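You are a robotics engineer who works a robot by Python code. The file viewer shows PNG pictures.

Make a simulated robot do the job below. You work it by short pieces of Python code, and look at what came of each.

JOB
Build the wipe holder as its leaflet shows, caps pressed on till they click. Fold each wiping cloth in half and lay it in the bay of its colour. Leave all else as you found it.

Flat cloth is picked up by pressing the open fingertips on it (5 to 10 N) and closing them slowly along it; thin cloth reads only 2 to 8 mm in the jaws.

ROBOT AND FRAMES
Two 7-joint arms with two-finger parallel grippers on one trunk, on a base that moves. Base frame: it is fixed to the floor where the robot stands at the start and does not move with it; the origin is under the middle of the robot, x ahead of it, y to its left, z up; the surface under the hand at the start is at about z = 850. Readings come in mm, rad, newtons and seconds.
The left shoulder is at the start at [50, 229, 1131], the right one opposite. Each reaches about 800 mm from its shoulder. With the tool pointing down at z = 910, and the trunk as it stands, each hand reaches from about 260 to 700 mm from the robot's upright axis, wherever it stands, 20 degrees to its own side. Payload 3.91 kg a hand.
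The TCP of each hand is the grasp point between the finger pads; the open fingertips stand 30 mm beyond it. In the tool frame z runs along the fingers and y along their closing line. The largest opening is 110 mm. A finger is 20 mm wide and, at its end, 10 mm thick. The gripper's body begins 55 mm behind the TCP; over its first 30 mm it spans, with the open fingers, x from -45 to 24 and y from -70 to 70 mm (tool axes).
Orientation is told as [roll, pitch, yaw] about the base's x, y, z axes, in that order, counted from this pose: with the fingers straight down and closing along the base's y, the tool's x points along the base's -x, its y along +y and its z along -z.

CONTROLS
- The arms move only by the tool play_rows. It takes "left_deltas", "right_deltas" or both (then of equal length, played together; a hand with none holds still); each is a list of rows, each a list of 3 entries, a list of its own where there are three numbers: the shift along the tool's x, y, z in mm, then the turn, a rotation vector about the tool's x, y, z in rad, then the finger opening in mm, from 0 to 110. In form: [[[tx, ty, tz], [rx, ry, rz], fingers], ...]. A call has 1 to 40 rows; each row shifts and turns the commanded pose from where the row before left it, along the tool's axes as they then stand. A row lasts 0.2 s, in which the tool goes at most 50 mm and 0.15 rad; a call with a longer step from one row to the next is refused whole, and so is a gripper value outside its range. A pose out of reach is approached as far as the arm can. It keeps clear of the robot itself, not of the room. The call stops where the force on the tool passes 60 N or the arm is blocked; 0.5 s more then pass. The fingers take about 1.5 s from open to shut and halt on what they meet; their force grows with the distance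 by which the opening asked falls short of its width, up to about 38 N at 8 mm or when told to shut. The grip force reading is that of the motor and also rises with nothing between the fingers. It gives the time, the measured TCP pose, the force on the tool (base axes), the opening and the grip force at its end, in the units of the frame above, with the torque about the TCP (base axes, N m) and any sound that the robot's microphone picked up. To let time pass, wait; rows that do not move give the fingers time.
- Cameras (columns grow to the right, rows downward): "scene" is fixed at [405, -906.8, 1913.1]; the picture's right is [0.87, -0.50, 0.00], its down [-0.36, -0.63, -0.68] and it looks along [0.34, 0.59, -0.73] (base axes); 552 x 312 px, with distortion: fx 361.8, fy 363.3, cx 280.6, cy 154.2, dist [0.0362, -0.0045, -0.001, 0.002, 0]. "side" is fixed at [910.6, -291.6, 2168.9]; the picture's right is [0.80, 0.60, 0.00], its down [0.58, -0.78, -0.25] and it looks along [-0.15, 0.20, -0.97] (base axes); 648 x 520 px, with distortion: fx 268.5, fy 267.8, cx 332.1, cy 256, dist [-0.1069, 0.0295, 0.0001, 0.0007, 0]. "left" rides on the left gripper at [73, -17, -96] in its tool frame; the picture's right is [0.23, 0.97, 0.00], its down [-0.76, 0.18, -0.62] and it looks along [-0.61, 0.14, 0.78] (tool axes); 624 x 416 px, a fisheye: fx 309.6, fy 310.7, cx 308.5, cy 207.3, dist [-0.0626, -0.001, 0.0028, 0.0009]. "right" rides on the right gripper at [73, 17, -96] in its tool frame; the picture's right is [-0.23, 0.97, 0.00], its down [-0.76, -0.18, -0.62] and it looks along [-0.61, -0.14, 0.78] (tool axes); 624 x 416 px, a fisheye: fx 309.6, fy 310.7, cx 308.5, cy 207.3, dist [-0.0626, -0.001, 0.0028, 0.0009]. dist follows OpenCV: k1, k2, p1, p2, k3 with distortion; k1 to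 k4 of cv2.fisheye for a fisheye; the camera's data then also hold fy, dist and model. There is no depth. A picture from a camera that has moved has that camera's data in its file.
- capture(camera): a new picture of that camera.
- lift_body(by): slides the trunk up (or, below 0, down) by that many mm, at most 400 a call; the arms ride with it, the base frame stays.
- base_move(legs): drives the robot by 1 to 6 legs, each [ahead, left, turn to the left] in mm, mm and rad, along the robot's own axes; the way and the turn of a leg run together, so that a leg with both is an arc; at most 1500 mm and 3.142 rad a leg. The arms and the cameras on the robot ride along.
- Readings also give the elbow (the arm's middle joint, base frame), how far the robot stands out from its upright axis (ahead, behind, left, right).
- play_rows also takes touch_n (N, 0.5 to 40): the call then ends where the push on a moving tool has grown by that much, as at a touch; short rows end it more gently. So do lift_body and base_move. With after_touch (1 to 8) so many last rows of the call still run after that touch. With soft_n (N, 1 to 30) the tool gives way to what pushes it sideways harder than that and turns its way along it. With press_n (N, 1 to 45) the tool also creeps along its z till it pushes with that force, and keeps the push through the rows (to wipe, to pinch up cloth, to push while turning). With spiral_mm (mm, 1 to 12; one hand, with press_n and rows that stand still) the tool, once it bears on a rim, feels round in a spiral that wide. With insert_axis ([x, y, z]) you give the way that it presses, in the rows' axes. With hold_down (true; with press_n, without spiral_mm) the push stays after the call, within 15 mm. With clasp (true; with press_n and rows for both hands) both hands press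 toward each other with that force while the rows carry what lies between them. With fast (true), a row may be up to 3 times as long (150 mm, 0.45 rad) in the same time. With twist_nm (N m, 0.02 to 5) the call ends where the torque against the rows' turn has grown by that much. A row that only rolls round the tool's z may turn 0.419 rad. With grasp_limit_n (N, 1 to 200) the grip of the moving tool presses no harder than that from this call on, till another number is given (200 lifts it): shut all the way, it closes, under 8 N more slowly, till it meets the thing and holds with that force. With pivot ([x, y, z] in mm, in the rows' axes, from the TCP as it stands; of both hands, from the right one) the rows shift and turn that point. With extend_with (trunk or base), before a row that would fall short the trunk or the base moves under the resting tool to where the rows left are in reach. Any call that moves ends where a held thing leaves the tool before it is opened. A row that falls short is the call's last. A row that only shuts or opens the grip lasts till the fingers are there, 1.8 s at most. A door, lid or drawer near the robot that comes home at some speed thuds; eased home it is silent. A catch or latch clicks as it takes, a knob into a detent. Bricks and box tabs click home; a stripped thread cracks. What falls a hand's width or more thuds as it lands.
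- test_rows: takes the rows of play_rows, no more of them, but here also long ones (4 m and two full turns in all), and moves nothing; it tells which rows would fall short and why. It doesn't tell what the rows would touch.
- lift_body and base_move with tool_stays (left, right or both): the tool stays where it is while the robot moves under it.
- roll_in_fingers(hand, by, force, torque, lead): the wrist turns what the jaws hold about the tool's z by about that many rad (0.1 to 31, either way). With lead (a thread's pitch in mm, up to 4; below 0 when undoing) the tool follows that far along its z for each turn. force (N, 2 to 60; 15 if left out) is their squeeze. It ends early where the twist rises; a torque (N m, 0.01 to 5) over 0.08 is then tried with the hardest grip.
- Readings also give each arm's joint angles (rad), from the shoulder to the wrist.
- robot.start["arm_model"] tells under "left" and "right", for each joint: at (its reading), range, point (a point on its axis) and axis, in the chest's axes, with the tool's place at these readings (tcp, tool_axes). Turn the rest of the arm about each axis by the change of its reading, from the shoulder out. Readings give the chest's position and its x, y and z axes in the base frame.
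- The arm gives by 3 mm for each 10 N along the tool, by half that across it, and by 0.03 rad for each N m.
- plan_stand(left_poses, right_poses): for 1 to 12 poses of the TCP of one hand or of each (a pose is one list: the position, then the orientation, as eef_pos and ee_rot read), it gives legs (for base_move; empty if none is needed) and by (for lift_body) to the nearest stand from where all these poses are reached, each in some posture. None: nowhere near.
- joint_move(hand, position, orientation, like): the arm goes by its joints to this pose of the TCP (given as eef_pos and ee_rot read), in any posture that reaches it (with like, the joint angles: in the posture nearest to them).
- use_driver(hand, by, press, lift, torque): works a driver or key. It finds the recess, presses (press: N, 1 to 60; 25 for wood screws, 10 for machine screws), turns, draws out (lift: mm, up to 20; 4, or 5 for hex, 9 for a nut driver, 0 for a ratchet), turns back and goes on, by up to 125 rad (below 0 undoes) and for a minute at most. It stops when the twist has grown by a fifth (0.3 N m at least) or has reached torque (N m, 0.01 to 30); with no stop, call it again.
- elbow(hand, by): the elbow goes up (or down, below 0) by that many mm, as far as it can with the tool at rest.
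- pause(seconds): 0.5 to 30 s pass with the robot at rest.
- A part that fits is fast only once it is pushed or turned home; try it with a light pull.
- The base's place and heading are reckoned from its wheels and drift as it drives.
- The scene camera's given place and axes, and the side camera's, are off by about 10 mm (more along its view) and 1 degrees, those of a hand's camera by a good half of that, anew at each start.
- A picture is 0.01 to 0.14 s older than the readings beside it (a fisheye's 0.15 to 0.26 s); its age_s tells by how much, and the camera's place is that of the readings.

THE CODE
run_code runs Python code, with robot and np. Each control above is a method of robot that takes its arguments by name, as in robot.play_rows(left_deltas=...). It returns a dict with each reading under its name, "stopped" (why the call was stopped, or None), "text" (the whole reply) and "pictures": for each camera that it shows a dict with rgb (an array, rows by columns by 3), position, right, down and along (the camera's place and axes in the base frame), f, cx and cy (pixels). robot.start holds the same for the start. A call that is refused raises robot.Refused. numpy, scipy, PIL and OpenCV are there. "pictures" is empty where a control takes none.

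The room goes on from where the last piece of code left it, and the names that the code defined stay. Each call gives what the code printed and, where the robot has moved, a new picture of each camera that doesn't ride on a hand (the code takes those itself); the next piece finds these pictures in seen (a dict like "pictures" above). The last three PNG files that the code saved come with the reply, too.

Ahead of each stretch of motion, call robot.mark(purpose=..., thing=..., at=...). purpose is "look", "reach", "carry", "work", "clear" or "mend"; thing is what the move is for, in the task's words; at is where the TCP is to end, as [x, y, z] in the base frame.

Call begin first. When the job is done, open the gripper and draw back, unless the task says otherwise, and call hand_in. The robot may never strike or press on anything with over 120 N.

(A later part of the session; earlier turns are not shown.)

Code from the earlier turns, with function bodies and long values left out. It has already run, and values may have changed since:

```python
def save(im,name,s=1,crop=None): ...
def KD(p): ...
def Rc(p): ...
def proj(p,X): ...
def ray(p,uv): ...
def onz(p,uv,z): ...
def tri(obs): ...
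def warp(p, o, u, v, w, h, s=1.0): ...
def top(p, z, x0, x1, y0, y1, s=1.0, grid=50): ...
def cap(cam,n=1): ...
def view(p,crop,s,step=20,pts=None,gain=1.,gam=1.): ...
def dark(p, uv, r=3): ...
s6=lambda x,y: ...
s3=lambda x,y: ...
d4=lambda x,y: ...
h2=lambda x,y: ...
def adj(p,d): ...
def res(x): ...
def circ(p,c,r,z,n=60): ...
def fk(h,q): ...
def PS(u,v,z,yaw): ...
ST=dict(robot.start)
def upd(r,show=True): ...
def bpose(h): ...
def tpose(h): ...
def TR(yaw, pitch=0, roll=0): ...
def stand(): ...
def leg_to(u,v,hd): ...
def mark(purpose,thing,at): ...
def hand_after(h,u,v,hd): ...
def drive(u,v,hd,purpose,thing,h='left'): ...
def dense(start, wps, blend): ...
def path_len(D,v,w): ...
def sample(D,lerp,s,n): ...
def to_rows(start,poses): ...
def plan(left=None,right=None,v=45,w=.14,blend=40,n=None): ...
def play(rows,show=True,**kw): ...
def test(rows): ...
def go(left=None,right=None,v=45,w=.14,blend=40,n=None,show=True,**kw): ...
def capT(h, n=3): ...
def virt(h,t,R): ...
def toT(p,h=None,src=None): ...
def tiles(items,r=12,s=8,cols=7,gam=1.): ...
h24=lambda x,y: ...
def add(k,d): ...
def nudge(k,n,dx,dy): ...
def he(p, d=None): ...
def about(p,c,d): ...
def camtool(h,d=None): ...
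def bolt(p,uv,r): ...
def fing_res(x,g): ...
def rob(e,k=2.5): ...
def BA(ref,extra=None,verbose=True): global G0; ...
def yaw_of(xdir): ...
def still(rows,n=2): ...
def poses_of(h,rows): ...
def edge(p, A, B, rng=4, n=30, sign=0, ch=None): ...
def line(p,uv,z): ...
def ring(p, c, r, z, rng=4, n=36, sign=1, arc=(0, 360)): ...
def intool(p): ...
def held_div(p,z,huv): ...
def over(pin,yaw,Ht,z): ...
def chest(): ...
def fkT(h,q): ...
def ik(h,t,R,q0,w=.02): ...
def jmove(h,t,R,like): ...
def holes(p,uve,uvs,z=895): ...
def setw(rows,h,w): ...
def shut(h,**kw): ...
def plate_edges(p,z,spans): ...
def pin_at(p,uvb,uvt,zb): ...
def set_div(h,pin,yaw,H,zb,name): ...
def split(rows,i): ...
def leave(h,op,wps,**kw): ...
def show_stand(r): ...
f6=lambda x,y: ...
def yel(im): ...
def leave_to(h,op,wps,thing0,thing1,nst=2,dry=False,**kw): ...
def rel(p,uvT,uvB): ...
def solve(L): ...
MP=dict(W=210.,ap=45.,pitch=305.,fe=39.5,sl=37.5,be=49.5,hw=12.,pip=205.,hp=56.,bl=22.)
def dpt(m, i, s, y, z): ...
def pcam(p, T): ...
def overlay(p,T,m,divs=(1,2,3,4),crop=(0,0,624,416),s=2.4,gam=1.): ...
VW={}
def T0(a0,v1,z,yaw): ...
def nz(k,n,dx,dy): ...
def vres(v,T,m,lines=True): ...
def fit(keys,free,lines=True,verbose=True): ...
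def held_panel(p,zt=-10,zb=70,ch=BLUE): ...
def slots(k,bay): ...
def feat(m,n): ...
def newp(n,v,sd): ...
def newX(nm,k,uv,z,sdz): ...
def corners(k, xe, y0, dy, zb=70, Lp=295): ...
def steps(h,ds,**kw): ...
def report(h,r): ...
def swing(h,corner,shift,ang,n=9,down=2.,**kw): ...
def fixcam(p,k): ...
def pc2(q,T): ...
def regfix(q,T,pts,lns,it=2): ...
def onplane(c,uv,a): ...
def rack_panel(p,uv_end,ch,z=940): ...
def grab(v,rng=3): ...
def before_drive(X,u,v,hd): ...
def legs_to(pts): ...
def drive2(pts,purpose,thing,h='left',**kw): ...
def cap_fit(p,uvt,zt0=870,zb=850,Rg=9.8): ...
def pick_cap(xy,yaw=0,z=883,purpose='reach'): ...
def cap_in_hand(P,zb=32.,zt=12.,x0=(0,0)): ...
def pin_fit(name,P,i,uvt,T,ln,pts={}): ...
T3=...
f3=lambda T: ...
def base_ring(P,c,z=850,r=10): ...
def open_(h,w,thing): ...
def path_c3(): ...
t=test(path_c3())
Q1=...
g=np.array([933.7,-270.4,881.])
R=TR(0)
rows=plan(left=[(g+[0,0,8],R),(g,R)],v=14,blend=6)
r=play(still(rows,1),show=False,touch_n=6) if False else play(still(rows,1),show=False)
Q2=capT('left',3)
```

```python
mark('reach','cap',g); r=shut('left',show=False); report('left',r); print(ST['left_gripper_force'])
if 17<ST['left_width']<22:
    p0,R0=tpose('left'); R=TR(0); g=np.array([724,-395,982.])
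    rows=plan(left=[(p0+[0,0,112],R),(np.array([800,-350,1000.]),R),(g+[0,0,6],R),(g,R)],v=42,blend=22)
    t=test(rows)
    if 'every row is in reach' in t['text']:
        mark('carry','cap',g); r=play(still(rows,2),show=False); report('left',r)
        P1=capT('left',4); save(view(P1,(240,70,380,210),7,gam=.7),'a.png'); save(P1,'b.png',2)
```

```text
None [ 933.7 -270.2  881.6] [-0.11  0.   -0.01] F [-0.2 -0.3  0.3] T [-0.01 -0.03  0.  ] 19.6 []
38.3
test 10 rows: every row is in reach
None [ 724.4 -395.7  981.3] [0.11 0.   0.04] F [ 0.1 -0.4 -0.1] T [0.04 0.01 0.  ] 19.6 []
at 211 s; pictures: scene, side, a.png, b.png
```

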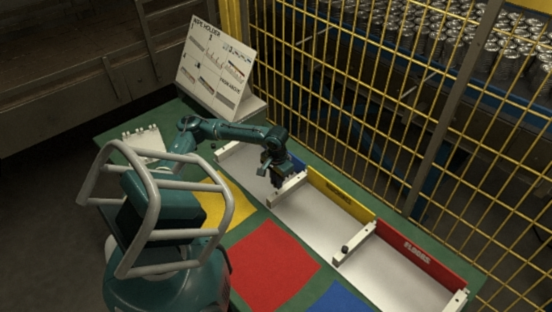

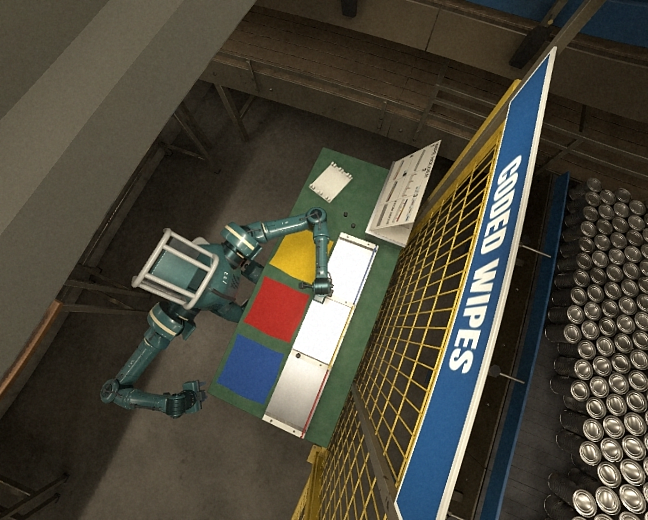

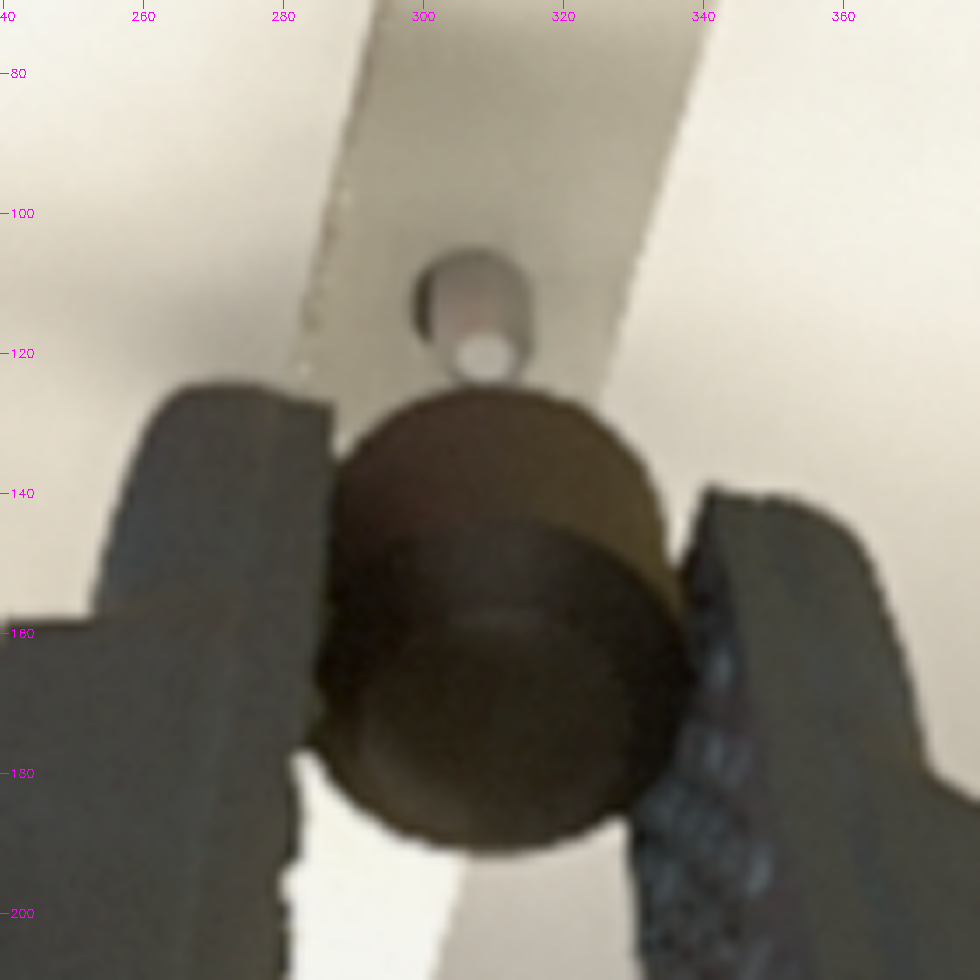

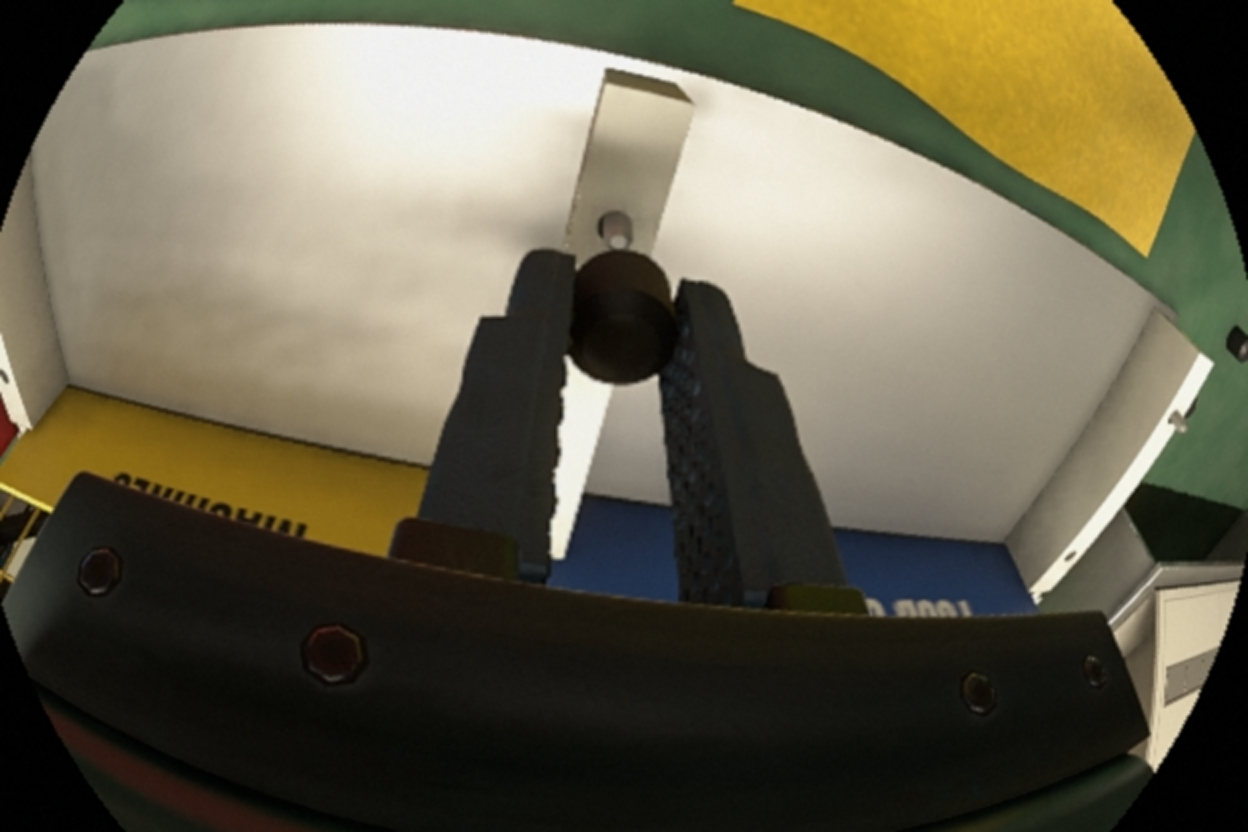

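```python
X2,T2=pin_fit('C2',P1,2,(308.7,120.3),T3,['front:-70:-280','front:-340:-500','F:2','L:2:-35:0','R:2:-35:0','R:1:-30:-10','R:1:15:100'],{'hs:1':dark(P1,(535,277.5),2)})
print(cap_in_hand(P1),cap_in_hand(VW['C3']['p']))
save(overlay(P1,T2,MP),'a.png')
```

```text
ring [ 726.9  -394.77] 1.95 0.05 [308.8 120.7]
cost 48.2 {}
C2 [683.  -87.7 851.8] [-0.75 -0.17 -0.09] {'T:2': [-1.2, 0.5], 'hs:1': [-0.2, -0.3], 'front:-70:-280': (0.1, 0.09), 'front:-340:-500': (0.22, 0.07), 'F:2': (1.13, 0.09), 'L:2:-35:0': (-0.1, 0.15), 'R:2:-35:0': (1.3, 0.07), 'R:1:-30:-10': (0.25, 0.04), 'R:1:15:100': (-0.2, 0.11)}
pin [ 726.5  -394.87  912.47]
(array([0.80222002, 0.15634021]), np.float64(10.61916538484237), np.float64(0.1053069486098499)) (array([ 1.92122659, -0.27862283]), np.float64(9.906826551923787), np.float64(0.04875294051268941))
at 211 s; pictures: a.png
```

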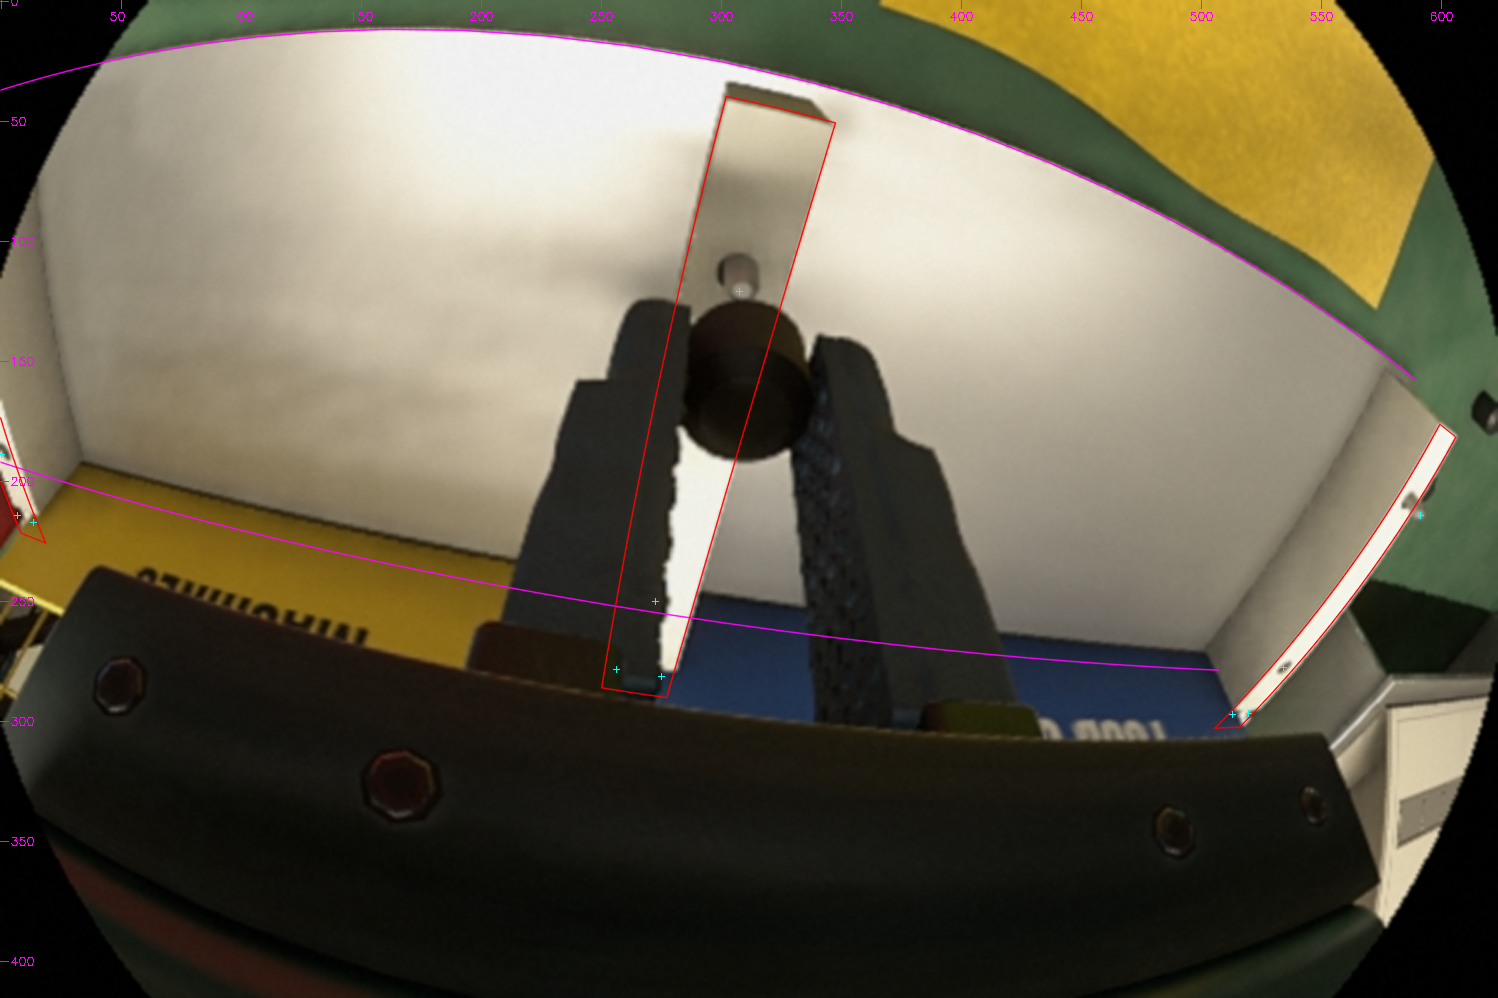

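```python
def seat_cap(xy,zc,yaw=0):
    # zc: TCP height at which the cap's base is level with the pin's top
    R=TR(yaw); g=np.r_[xy,zc+4]
    mark('carry','cap',np.r_[xy,zc-11]); r=play(still(plan(left=[(g+[0,0,8],R),(g,R)],v=12,blend=6),1),show=False); report('left',r)
    d=np.r_[xy-tpose('left')[0][:2],0]; n=tpose('left')[0][2]-(zc-13.5)
    return steps('left',[d+[0,0,-1.5]]+[[0,0,-(n-1.5)/7]]*7,touch_n=8)
r=seat_cap(X2[:2]+[-.45,.38],X2[2]+37)
P4=capT('left',4); save(view(P4,(270,100,350,200),8,gam=.5),'a.png')
```

```text
None [ 726.2 -394.6  953.2] [0.11 0.   0.04] F [-0.  -0.5  0. ] T [ 0.06 -0.    0.  ] 19.6 []
None [ 726.5 -395.   936.2] [0.11 0.   0.04] F [ 0.3 -0.1  0.8] T [ 0.03 -0.02  0.  ] 19.6 []
at 214 s; pictures: scene, side, a.png
```

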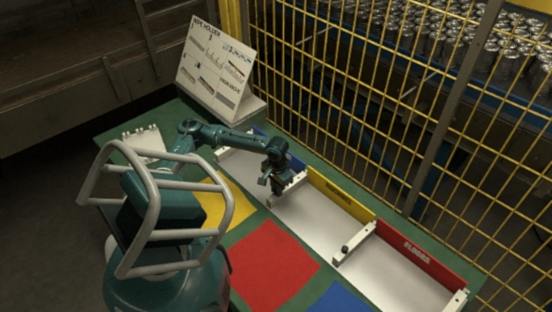

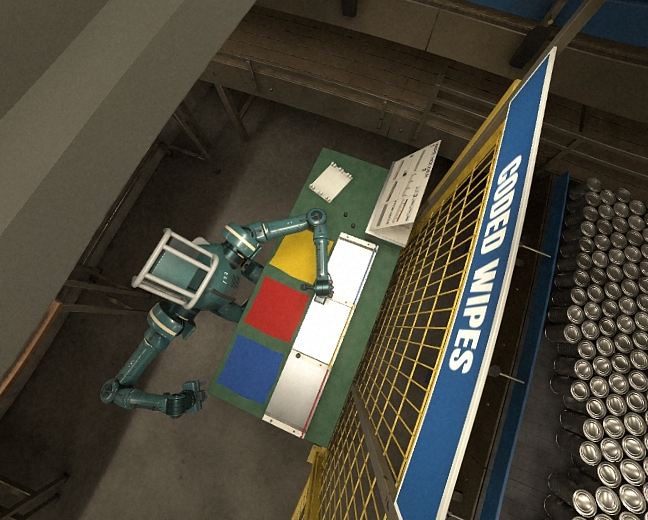

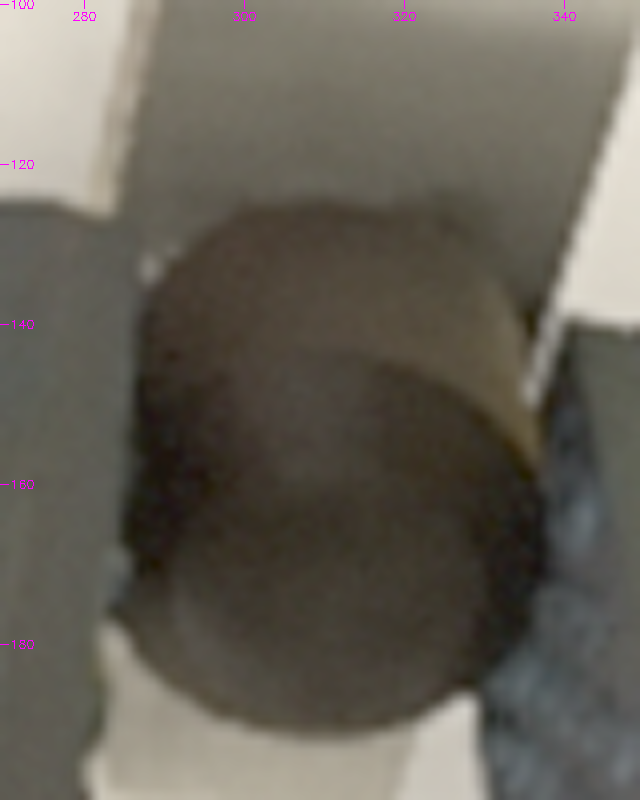

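```python
def press_cap(F=22):
    p,_=tpose('left'); mark('work','cap',p-[0,0,2])
    r=steps('left',[[0,0,0]]*5,press_n=F); snap='snap' in r['text'] or 'click' in r['text']
    return snap
def pull_cap(c=.36):
    z0=tpose('left')[0][2]; mark('work','cap',tpose('left')[0]+[0,0,.5])
    F0=ST['left_contact_force'][2]; d=c*(F0+4)
    steps('left',[[0,0,d*.4],[0,0,d*.4],[0,0,d*.2],[0,0,0]]); F1=ST['left_contact_force'][2]
    if F1>-2 and tpose('left')[0][2]-z0<1:
        d2=(F1+4)*d/(F0-F1); steps('left',[[0,0,d2/2],[0,0,d2/2],[0,0,0]])
    print('rise',tpose('left')[0][2]-z0,'F',ST['left_contact_force'][2])
if press_cap(): pull_cap(.4)
```

```text
None [ 726.7 -394.9  934.9] [-0.11 -0.52  0.1 ] F [ 1.6  2.6 22.8] T [ 0.08  0.12 -0.03] 19.6 ['heard: snap']
None [ 726.8 -394.8  934.8] [-0.11 -0.17 -0.01] F [1.6 1.2 0. ] T [-0.06 -0.11  0.  ] 19.6 []
None [ 726.8 -394.8  934.8] [-0.11 -0.17  0.1 ] F [ 4.  -0.2 -4.4] T [-0.1  -0.13  0.02] 19.6 []
rise -0.10000000000002274 F -4.4
at 217 s; pictures: scene, side
```

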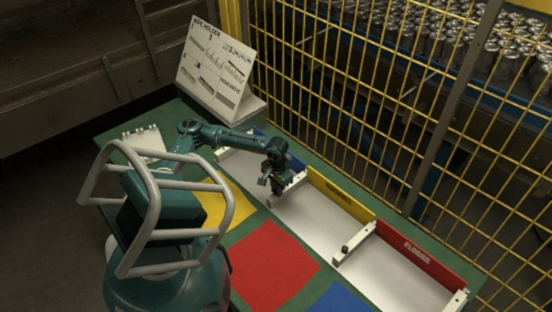

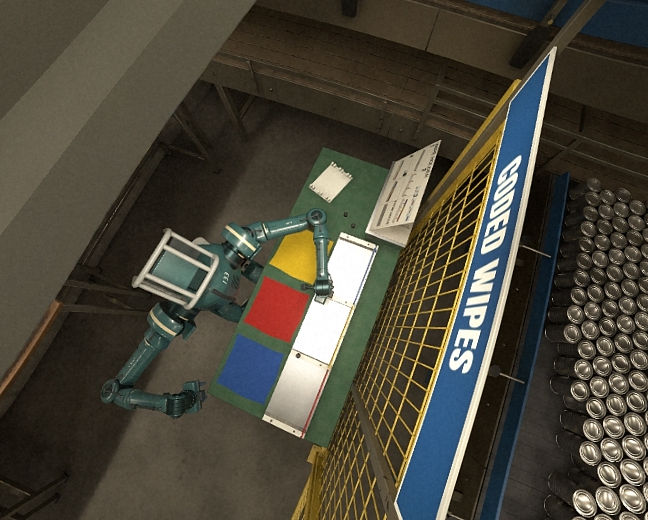

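```python
g=np.array([726,-1,935.]); R=TR(0)
def pth():
    p0,_=tpose('left')
    return plan(left=[(p0+[0,0,45],R),(np.array([722,-250,985.]),R),(np.r_[g[:2],985],R),(g,R)],v=45,blend=25)
t=test(pth())
if 'every row is in reach' in t['text']:
    r=open_('left',34,'cap'); report('left',r)
    mark('reach','cap',[727,-1,881]); r=play(still(pth(),2),show=False); report('left',r)
    Q1=capT('left',4); save(Q1,'a.png',2)
```

```text
test 12 rows: every row is in reach
None [ 726.7 -394.7  934.8] [-0.4  -0.11  0.1 ] F [-0.2 -0.4  0.1] T [ 0.04 -0.03  0.  ] 33.6 []
None [725.   -1.5 938.9] [ 0.29  0.11 -0.07] F [-0.1 -0.1  0.1] T [-0.   -0.01  0.  ] 33.6 []
at 221 s; pictures: scene, side, a.png
```

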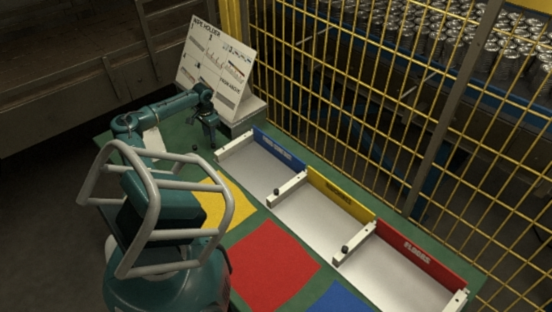

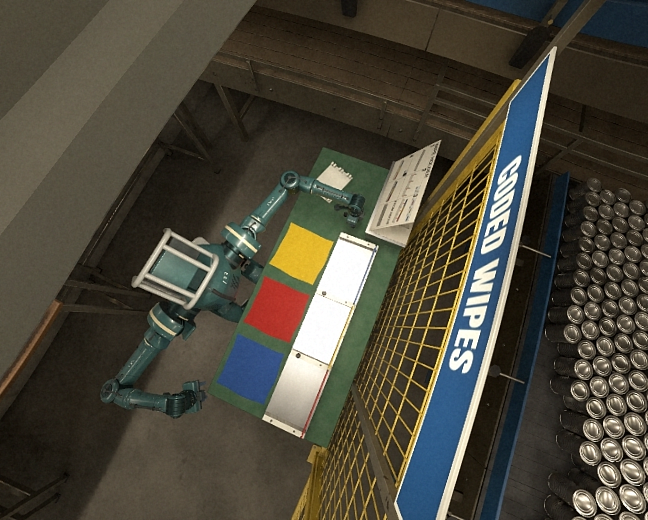

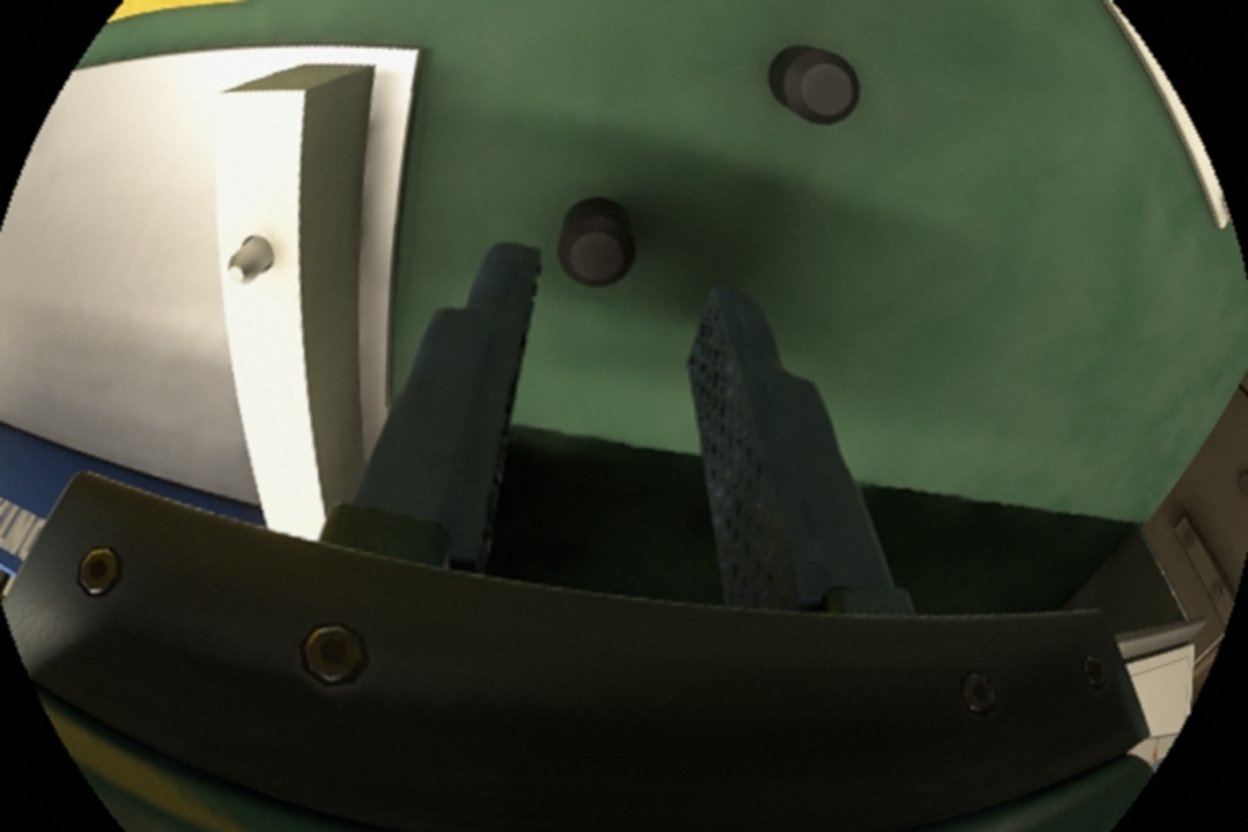

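```python
X1a,T1a=pin_fit('C1a',Q1,1,(118.5,136.3),T2,['front:-100:15','F:1','L:1:-35:50'],{})
print(X1a)
zt=T1a[2]-5
for z in(846,848,850):
    print(z,[ (base_ring(Q1,onz(he(Q1),[uv],z+21)[0,:2],z,10.4)) for uv in((298,128.5),(412,45))])
save(overlay(Q1,T1a,MP),'a.png')
q=he(Q1); print(onz(q,[(565,319),(601,312)],949))
```

```text
ring [729.84 -85.79] 1.56 0.19 [118.  135.8]
cost 13.0 {}
C1a [686.3 -87.4 853.6] [-0.47 -0.44 -0.02] {'T:1': [-0.9, -0.3], 'front:-100:15': (0.07, 0.31), 'F:1': (-0.21, 0.2), 'L:1:-35:50': (0.41, 0.33)}
pin [730.45 -86.47 910.45]
[730.44719687 -86.46739191 910.44801869]
846 [(array([733.82192013,  -4.77637902]), np.float64(10.313109634693536), np.float64(0.06415515401742411)), (array([671.994861  ,  40.57948541]), np.float64(10.514873922323144), np.float64(0.03725351847214409))]
848 [(array([733.05251339,  -4.9242153 ]), np.float64(10.187279674485694), np.float64(0.060370908438964754)), (array([671.94221033,  39.891087  ]), np.float64(10.37243754080697), np.float64(0.045980923264313134))]
850 [(array([732.27254336,  -5.06771466]), np.float64(10.059579500071544), np.float64(0.06339469474255655)), (array([671.89492181,  39.25273853]), np.float64(10.278475572374134), np.float64(0.042702235555043266))]
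[[792.31556574 240.75042321 949.        ]
 [796.28758182 356.69446956 949.        ]]
at 221 s; pictures: a.png
```

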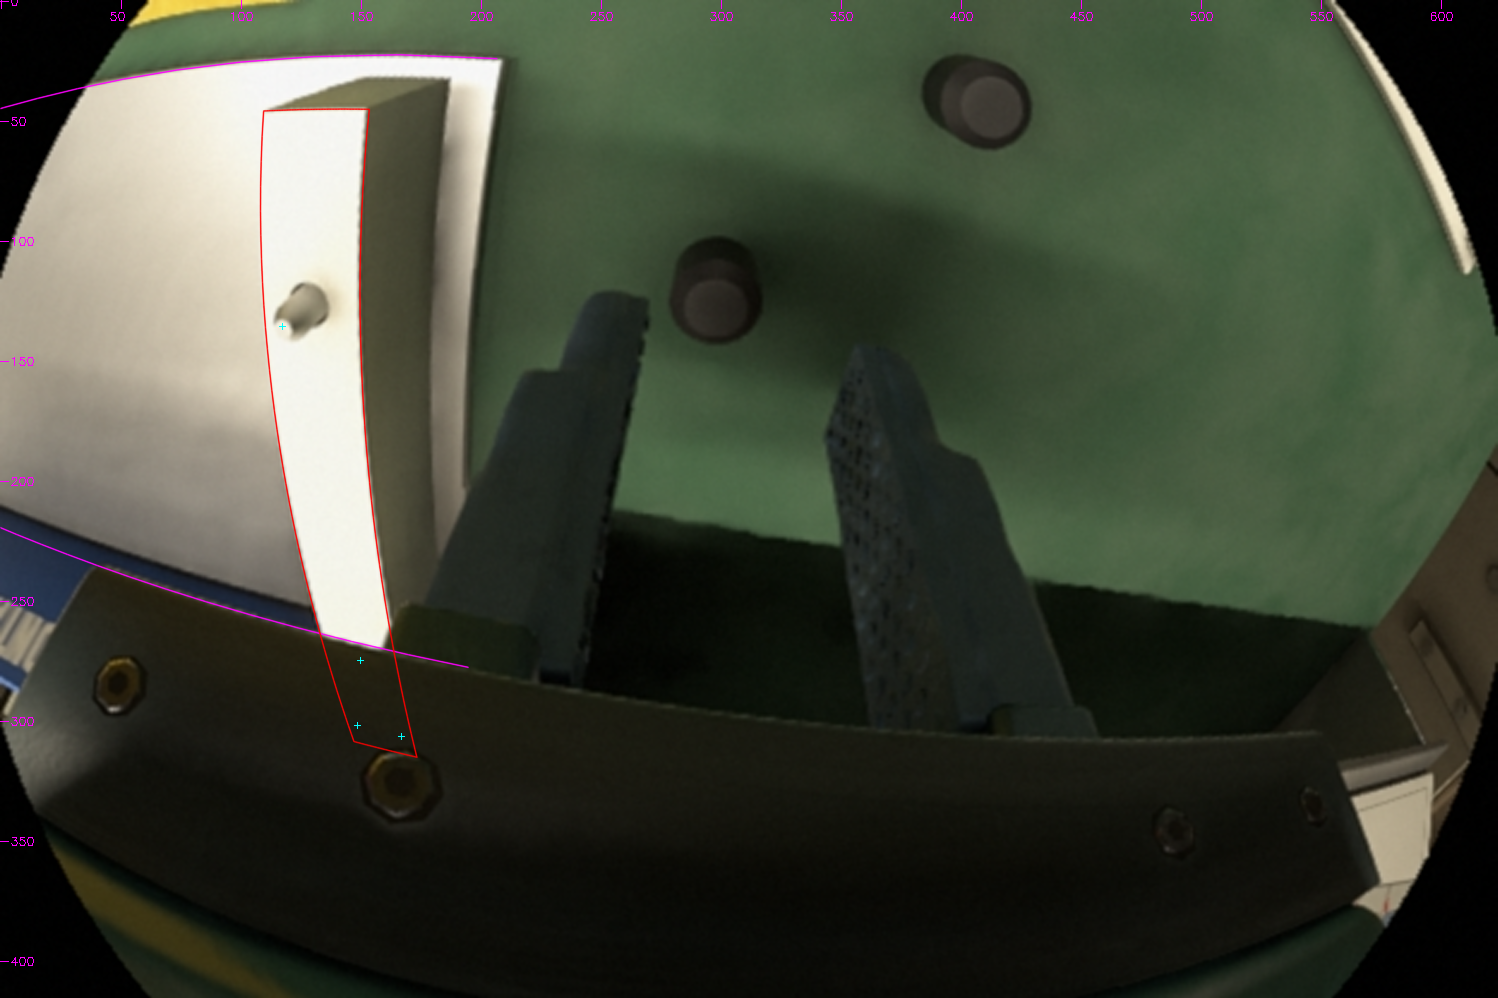

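```python
g=np.array([732.8,-4.9,883.]); R=TR(0)
mark('reach','cap',g); r=play(still(plan(left=[(g+[0,0,25],R),(g+[0,0,8],R),(g,R)],v=14,blend=10),1),show=False,touch_n=6); report('left',r)
Q2=capT('left',3); print(base_ring(Q2,g[:2],848,10.4))
if not r['stopped']:
    r=shut('left',show=False); report('left',r); print(ST['left_gripper_force'])
Q3=capT('left',3); save(np.hstack([view(Q2,(250,100,370,210),6,gam=.5),view(Q3,(250,100,370,210),6,gam=.5)]),'a.png')
```

```text
None [733.1  -4.8 883.3] [ 0.29  0.11 -0.01] F [-0.  -0.2  0.3] T [ 0.02 -0.    0.  ] 33.6 []
(array([732.25305833,  -4.53006655]), np.float64(9.721629392747706), np.float64(0.10081749474477153))
None [733.1  -4.8 883.2] [ 0.29  0.11 -0.01] F [-0.1 -0.1  0.3] T [ 0.01 -0.01  0.  ] 20.0 []
37.7
at 224 s; pictures: scene, side, a.png
```

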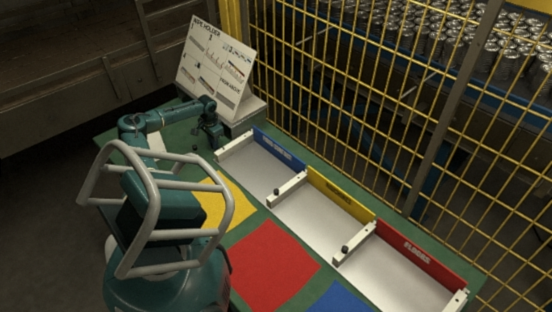

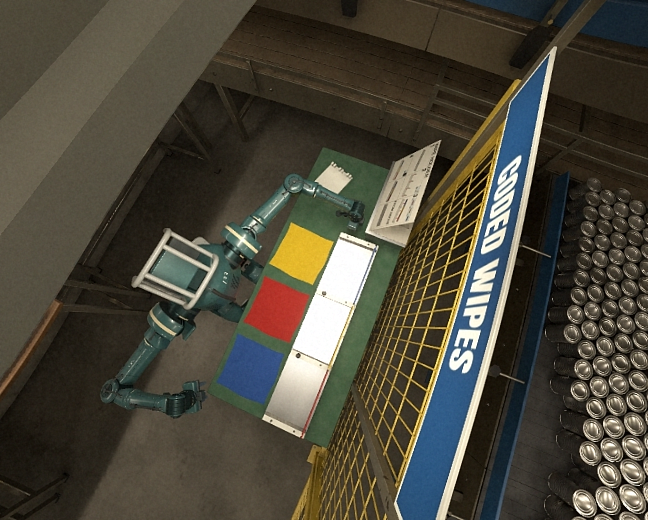

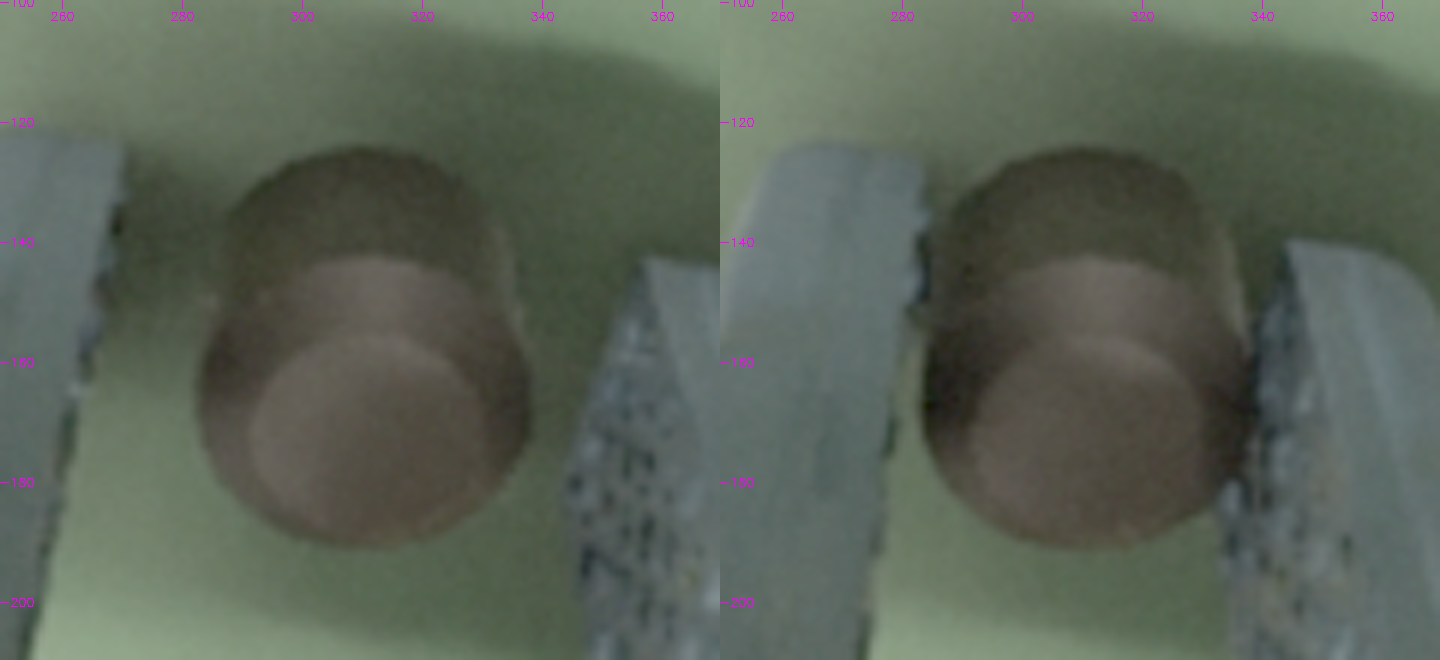

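```python
p0,R0=tpose('left'); R=TR(0); g=np.array([729.5,-86.3,982.])
rows=plan(left=[(p0+[-1,0,75],R),(g,R)],v=36,blend=30)
t=test(rows)
if 'every row is in reach' in t['text']:
    mark('carry','cap',g); r=play(still(rows,2),show=False); report('left',r)
    P1=capT('left',4); save(view(P1,(240,70,380,210),7,gam=.7),'a.png'); save(P1,'b.png',2)
```

```text
test 6 rows: every row is in reach
None [728.9 -84.9 982.5] [-0.29  0.   -0.01] F [ 0.1 -0.  -0.2] T [-0.    0.02 -0.01] 20.0 []
at 226 s; pictures: scene, side, a.png, b.png
```

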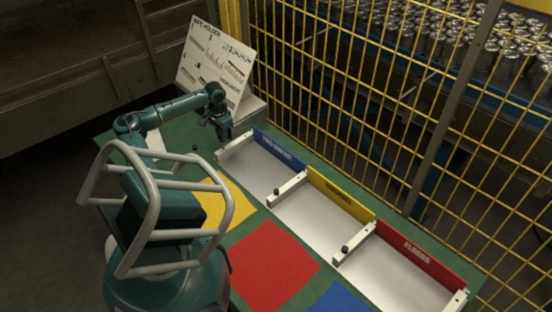

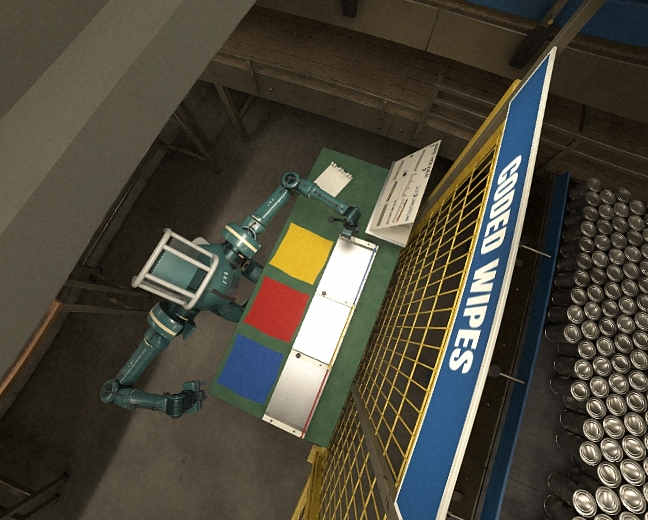

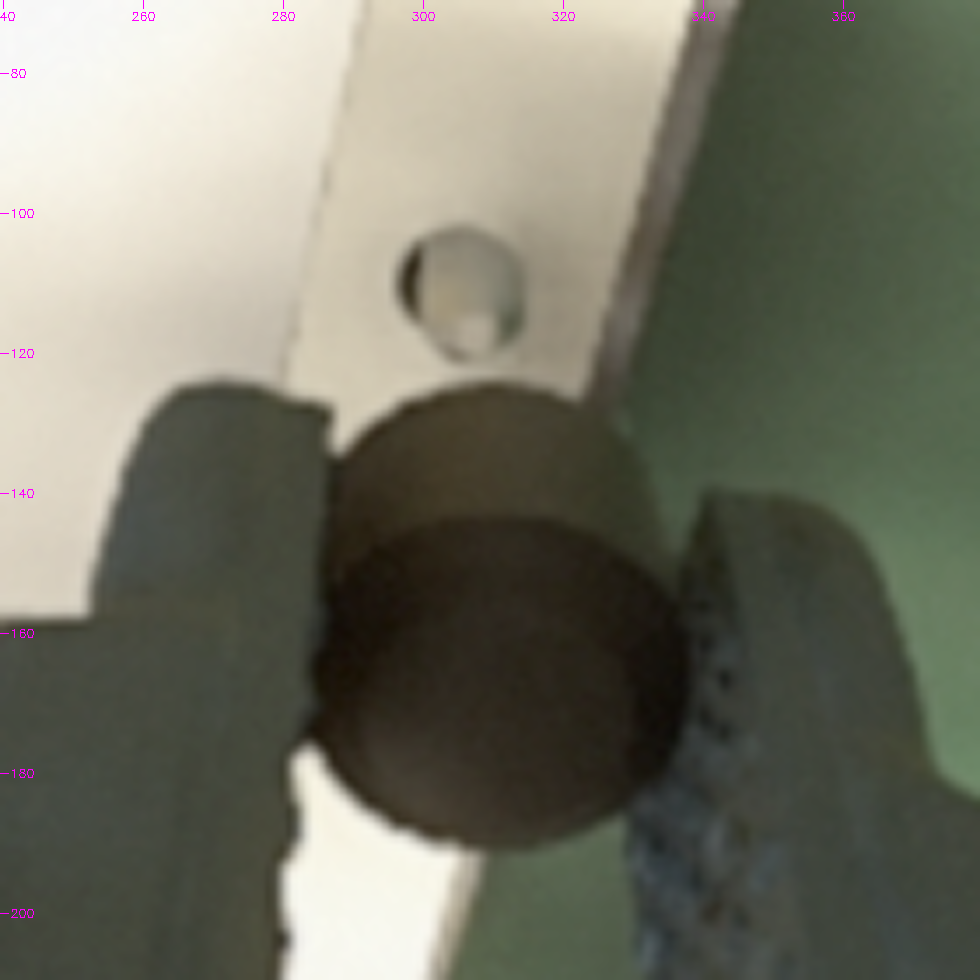

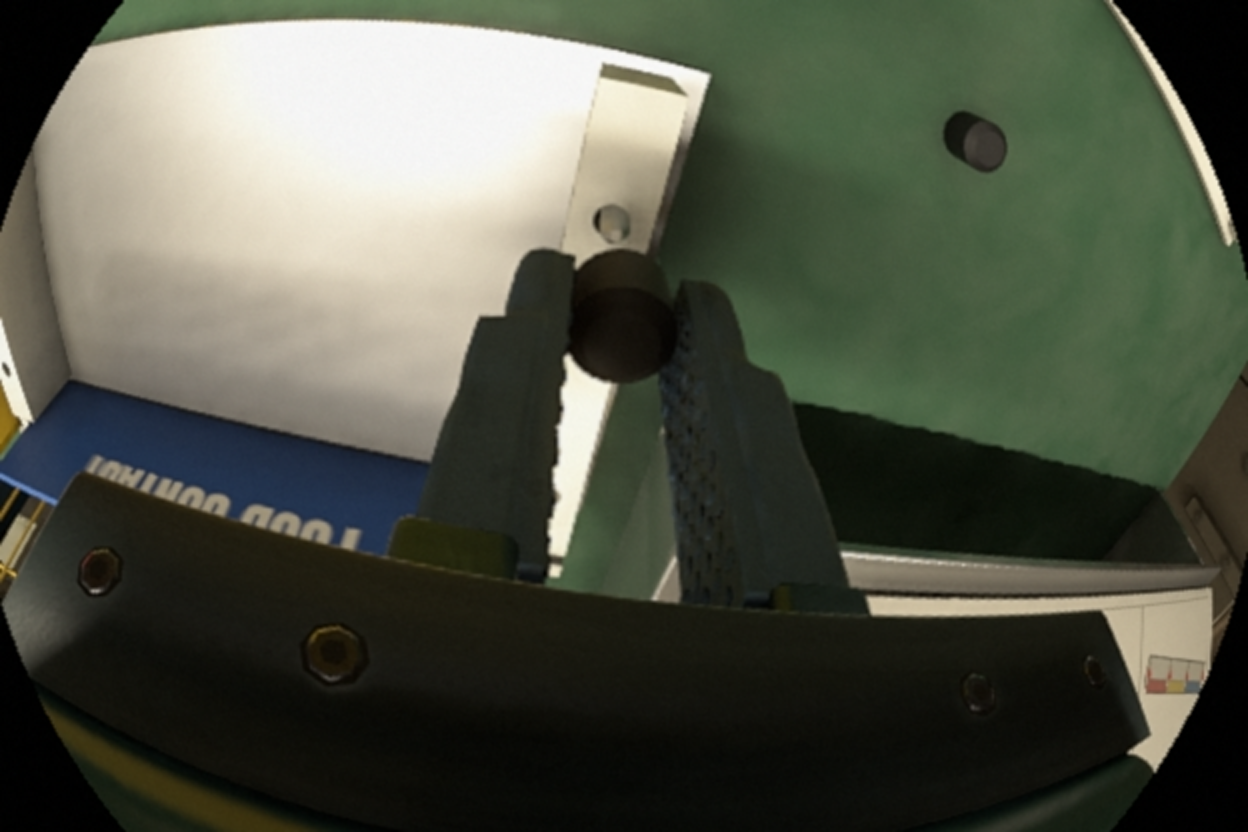

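```python
def zoom(P,uv,r=14,s=24):
    u,v=int(uv[0]),int(uv[1]); q=dict(P); im=P['rgb'].astype(float); c=im[v-r:v+r,u-r:u+r]; lo,hi=np.percentile(c,8),c.max(); q['rgb']=np.clip((im-lo)/(hi-lo)*255,0,255).astype(np.uint8)
    return view(q,(u-r,v-r,u+r,v+r),s,step=5,pts=[uv])
save(np.hstack([zoom(P1,(307.6,116.6),r=11,s=28),zoom(Q1,(118.5,136.3),r=11,s=28)]),'a.png')
print(tri([(he(P1),(307.6,116.6)),(he(Q1),(118.5,136.3))]))
X1,T1=pin_fit('C1',P1,1,(307.6,116.6),T1a,['front:-200:15','F:1','L:1:-35:0'],{'hs:2':dark(P1,(3.5,184),2)})
```

```text
(array([729.7468882 , -85.40625024, 911.6756322 ]), [array([0. , 0.3]), array([-0. , -0.4])])
ring [729.86 -85.37] 1.4 0.07 [307.6 117. ]
cost 25.9 {}
C1 [685.2 -86.5 854.7] [-0.37 -0.16  0.08] {'T:1': [-1.1, -0.9], 'hs:2': [-0.1, 0.0], 'front:-200:15': (0.03, 0.36), 'F:1': (-0.17, 0.15), 'L:1:-35:0': (0.94, 0.25)}
pin [729.94 -85.35 911.3 ]
at 226 s; pictures: a.png
```

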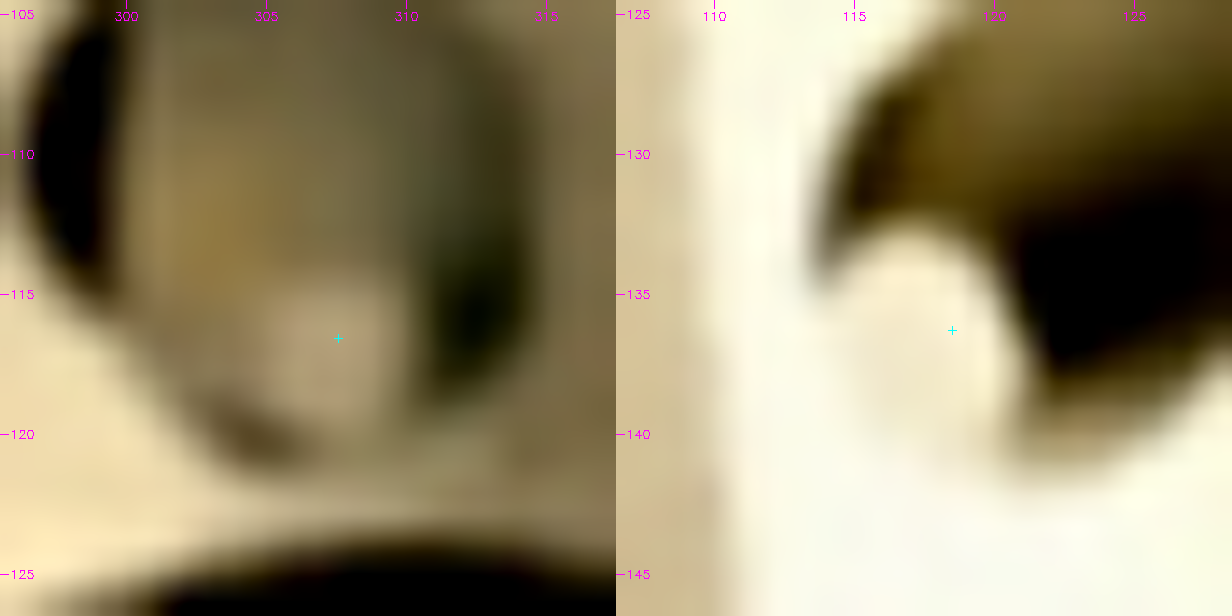

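```python
r=seat_cap(np.array([730.,-85.3]),947.5)
if tpose('left')[0][2]<940:
    if press_cap(): pull_cap(.56)
P4=capT('left',4); save(view(P4,(270,100,350,200),8,gam=.5),'a.png')
```

```text
None [730.  -86.5 951.2] [-0.   -0.29 -0.01] F [ 0.1 -0.1  0. ] T [0.   0.01 0.01] 20.0 []
None [730.2 -85.2 936. ] [-0.11 -0.29 -0.01] F [-1.  -2.8  2.3] T [-0.02  0.    0.01] 20.0 []
None [729.9 -85.5 934.9] [-0.11 -0.69  0.1 ] F [-1.8 -2.3 22.1] T [-0.05  0.19 -0.01] 20.0 ['heard: snap']
None [730.2 -85.5 934.9] [ 0.11 -0.11 -0.01] F [-1.3 -3.1 -7.6] T [ 0.05 -0.06  0.04] 20.0 []
rise 0.0 F -7.6
at 231 s; pictures: scene, side, a.png
```

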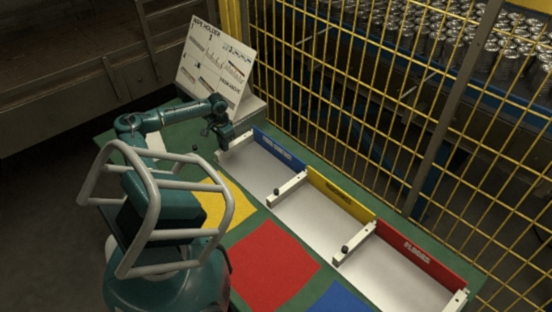

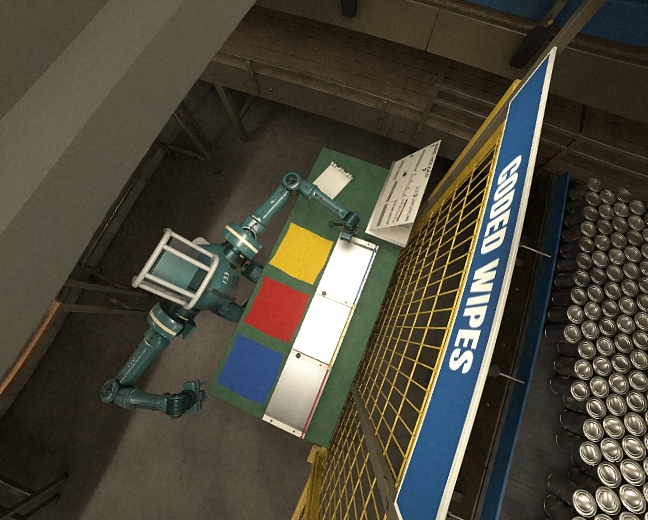

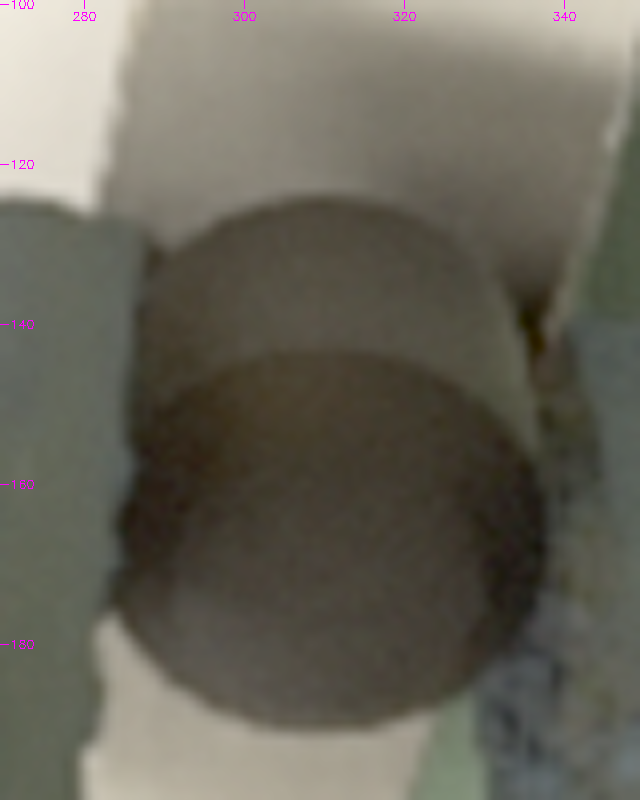

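```python
g=np.array([671.8,39.9,883.]); R=TR(0)
def pth():
    p0,_=tpose('left')
    return plan(left=[(p0+[0,0,42],R),(np.r_[g[:2],972],R),(g+[0,0,30],R)],v=42,blend=25)
t=test(pth())
if 'every row is in reach' in t['text']:
    r=open_('left',34,'cap'); report('left',r)
    mark('reach','cap',g); r=play(still(pth(),2),show=False); report('left',r)
    Q1=capT('left',4); save(Q1,'a.png',2); print(base_ring(Q1,g[:2],848,10.4))
```

```text
test 7 rows: every row is in reach
None [729.9 -85.4 935. ] [ 0.23 -0.23 -0.01] F [-0.  -0.2  0.2] T [ 0.01 -0.    0.01] 33.8 []
None [671.9  40.7 916. ] [-0.11  0.23 -0.13] F [-0.2 -0.6  0.1] T [ 0.05 -0.03  0.01] 33.8 []
(array([672.3406049 ,  41.34165619]), np.float64(10.254187132707203), np.float64(0.06378289003420345))
at 234 s; pictures: scene, side, a.png
```

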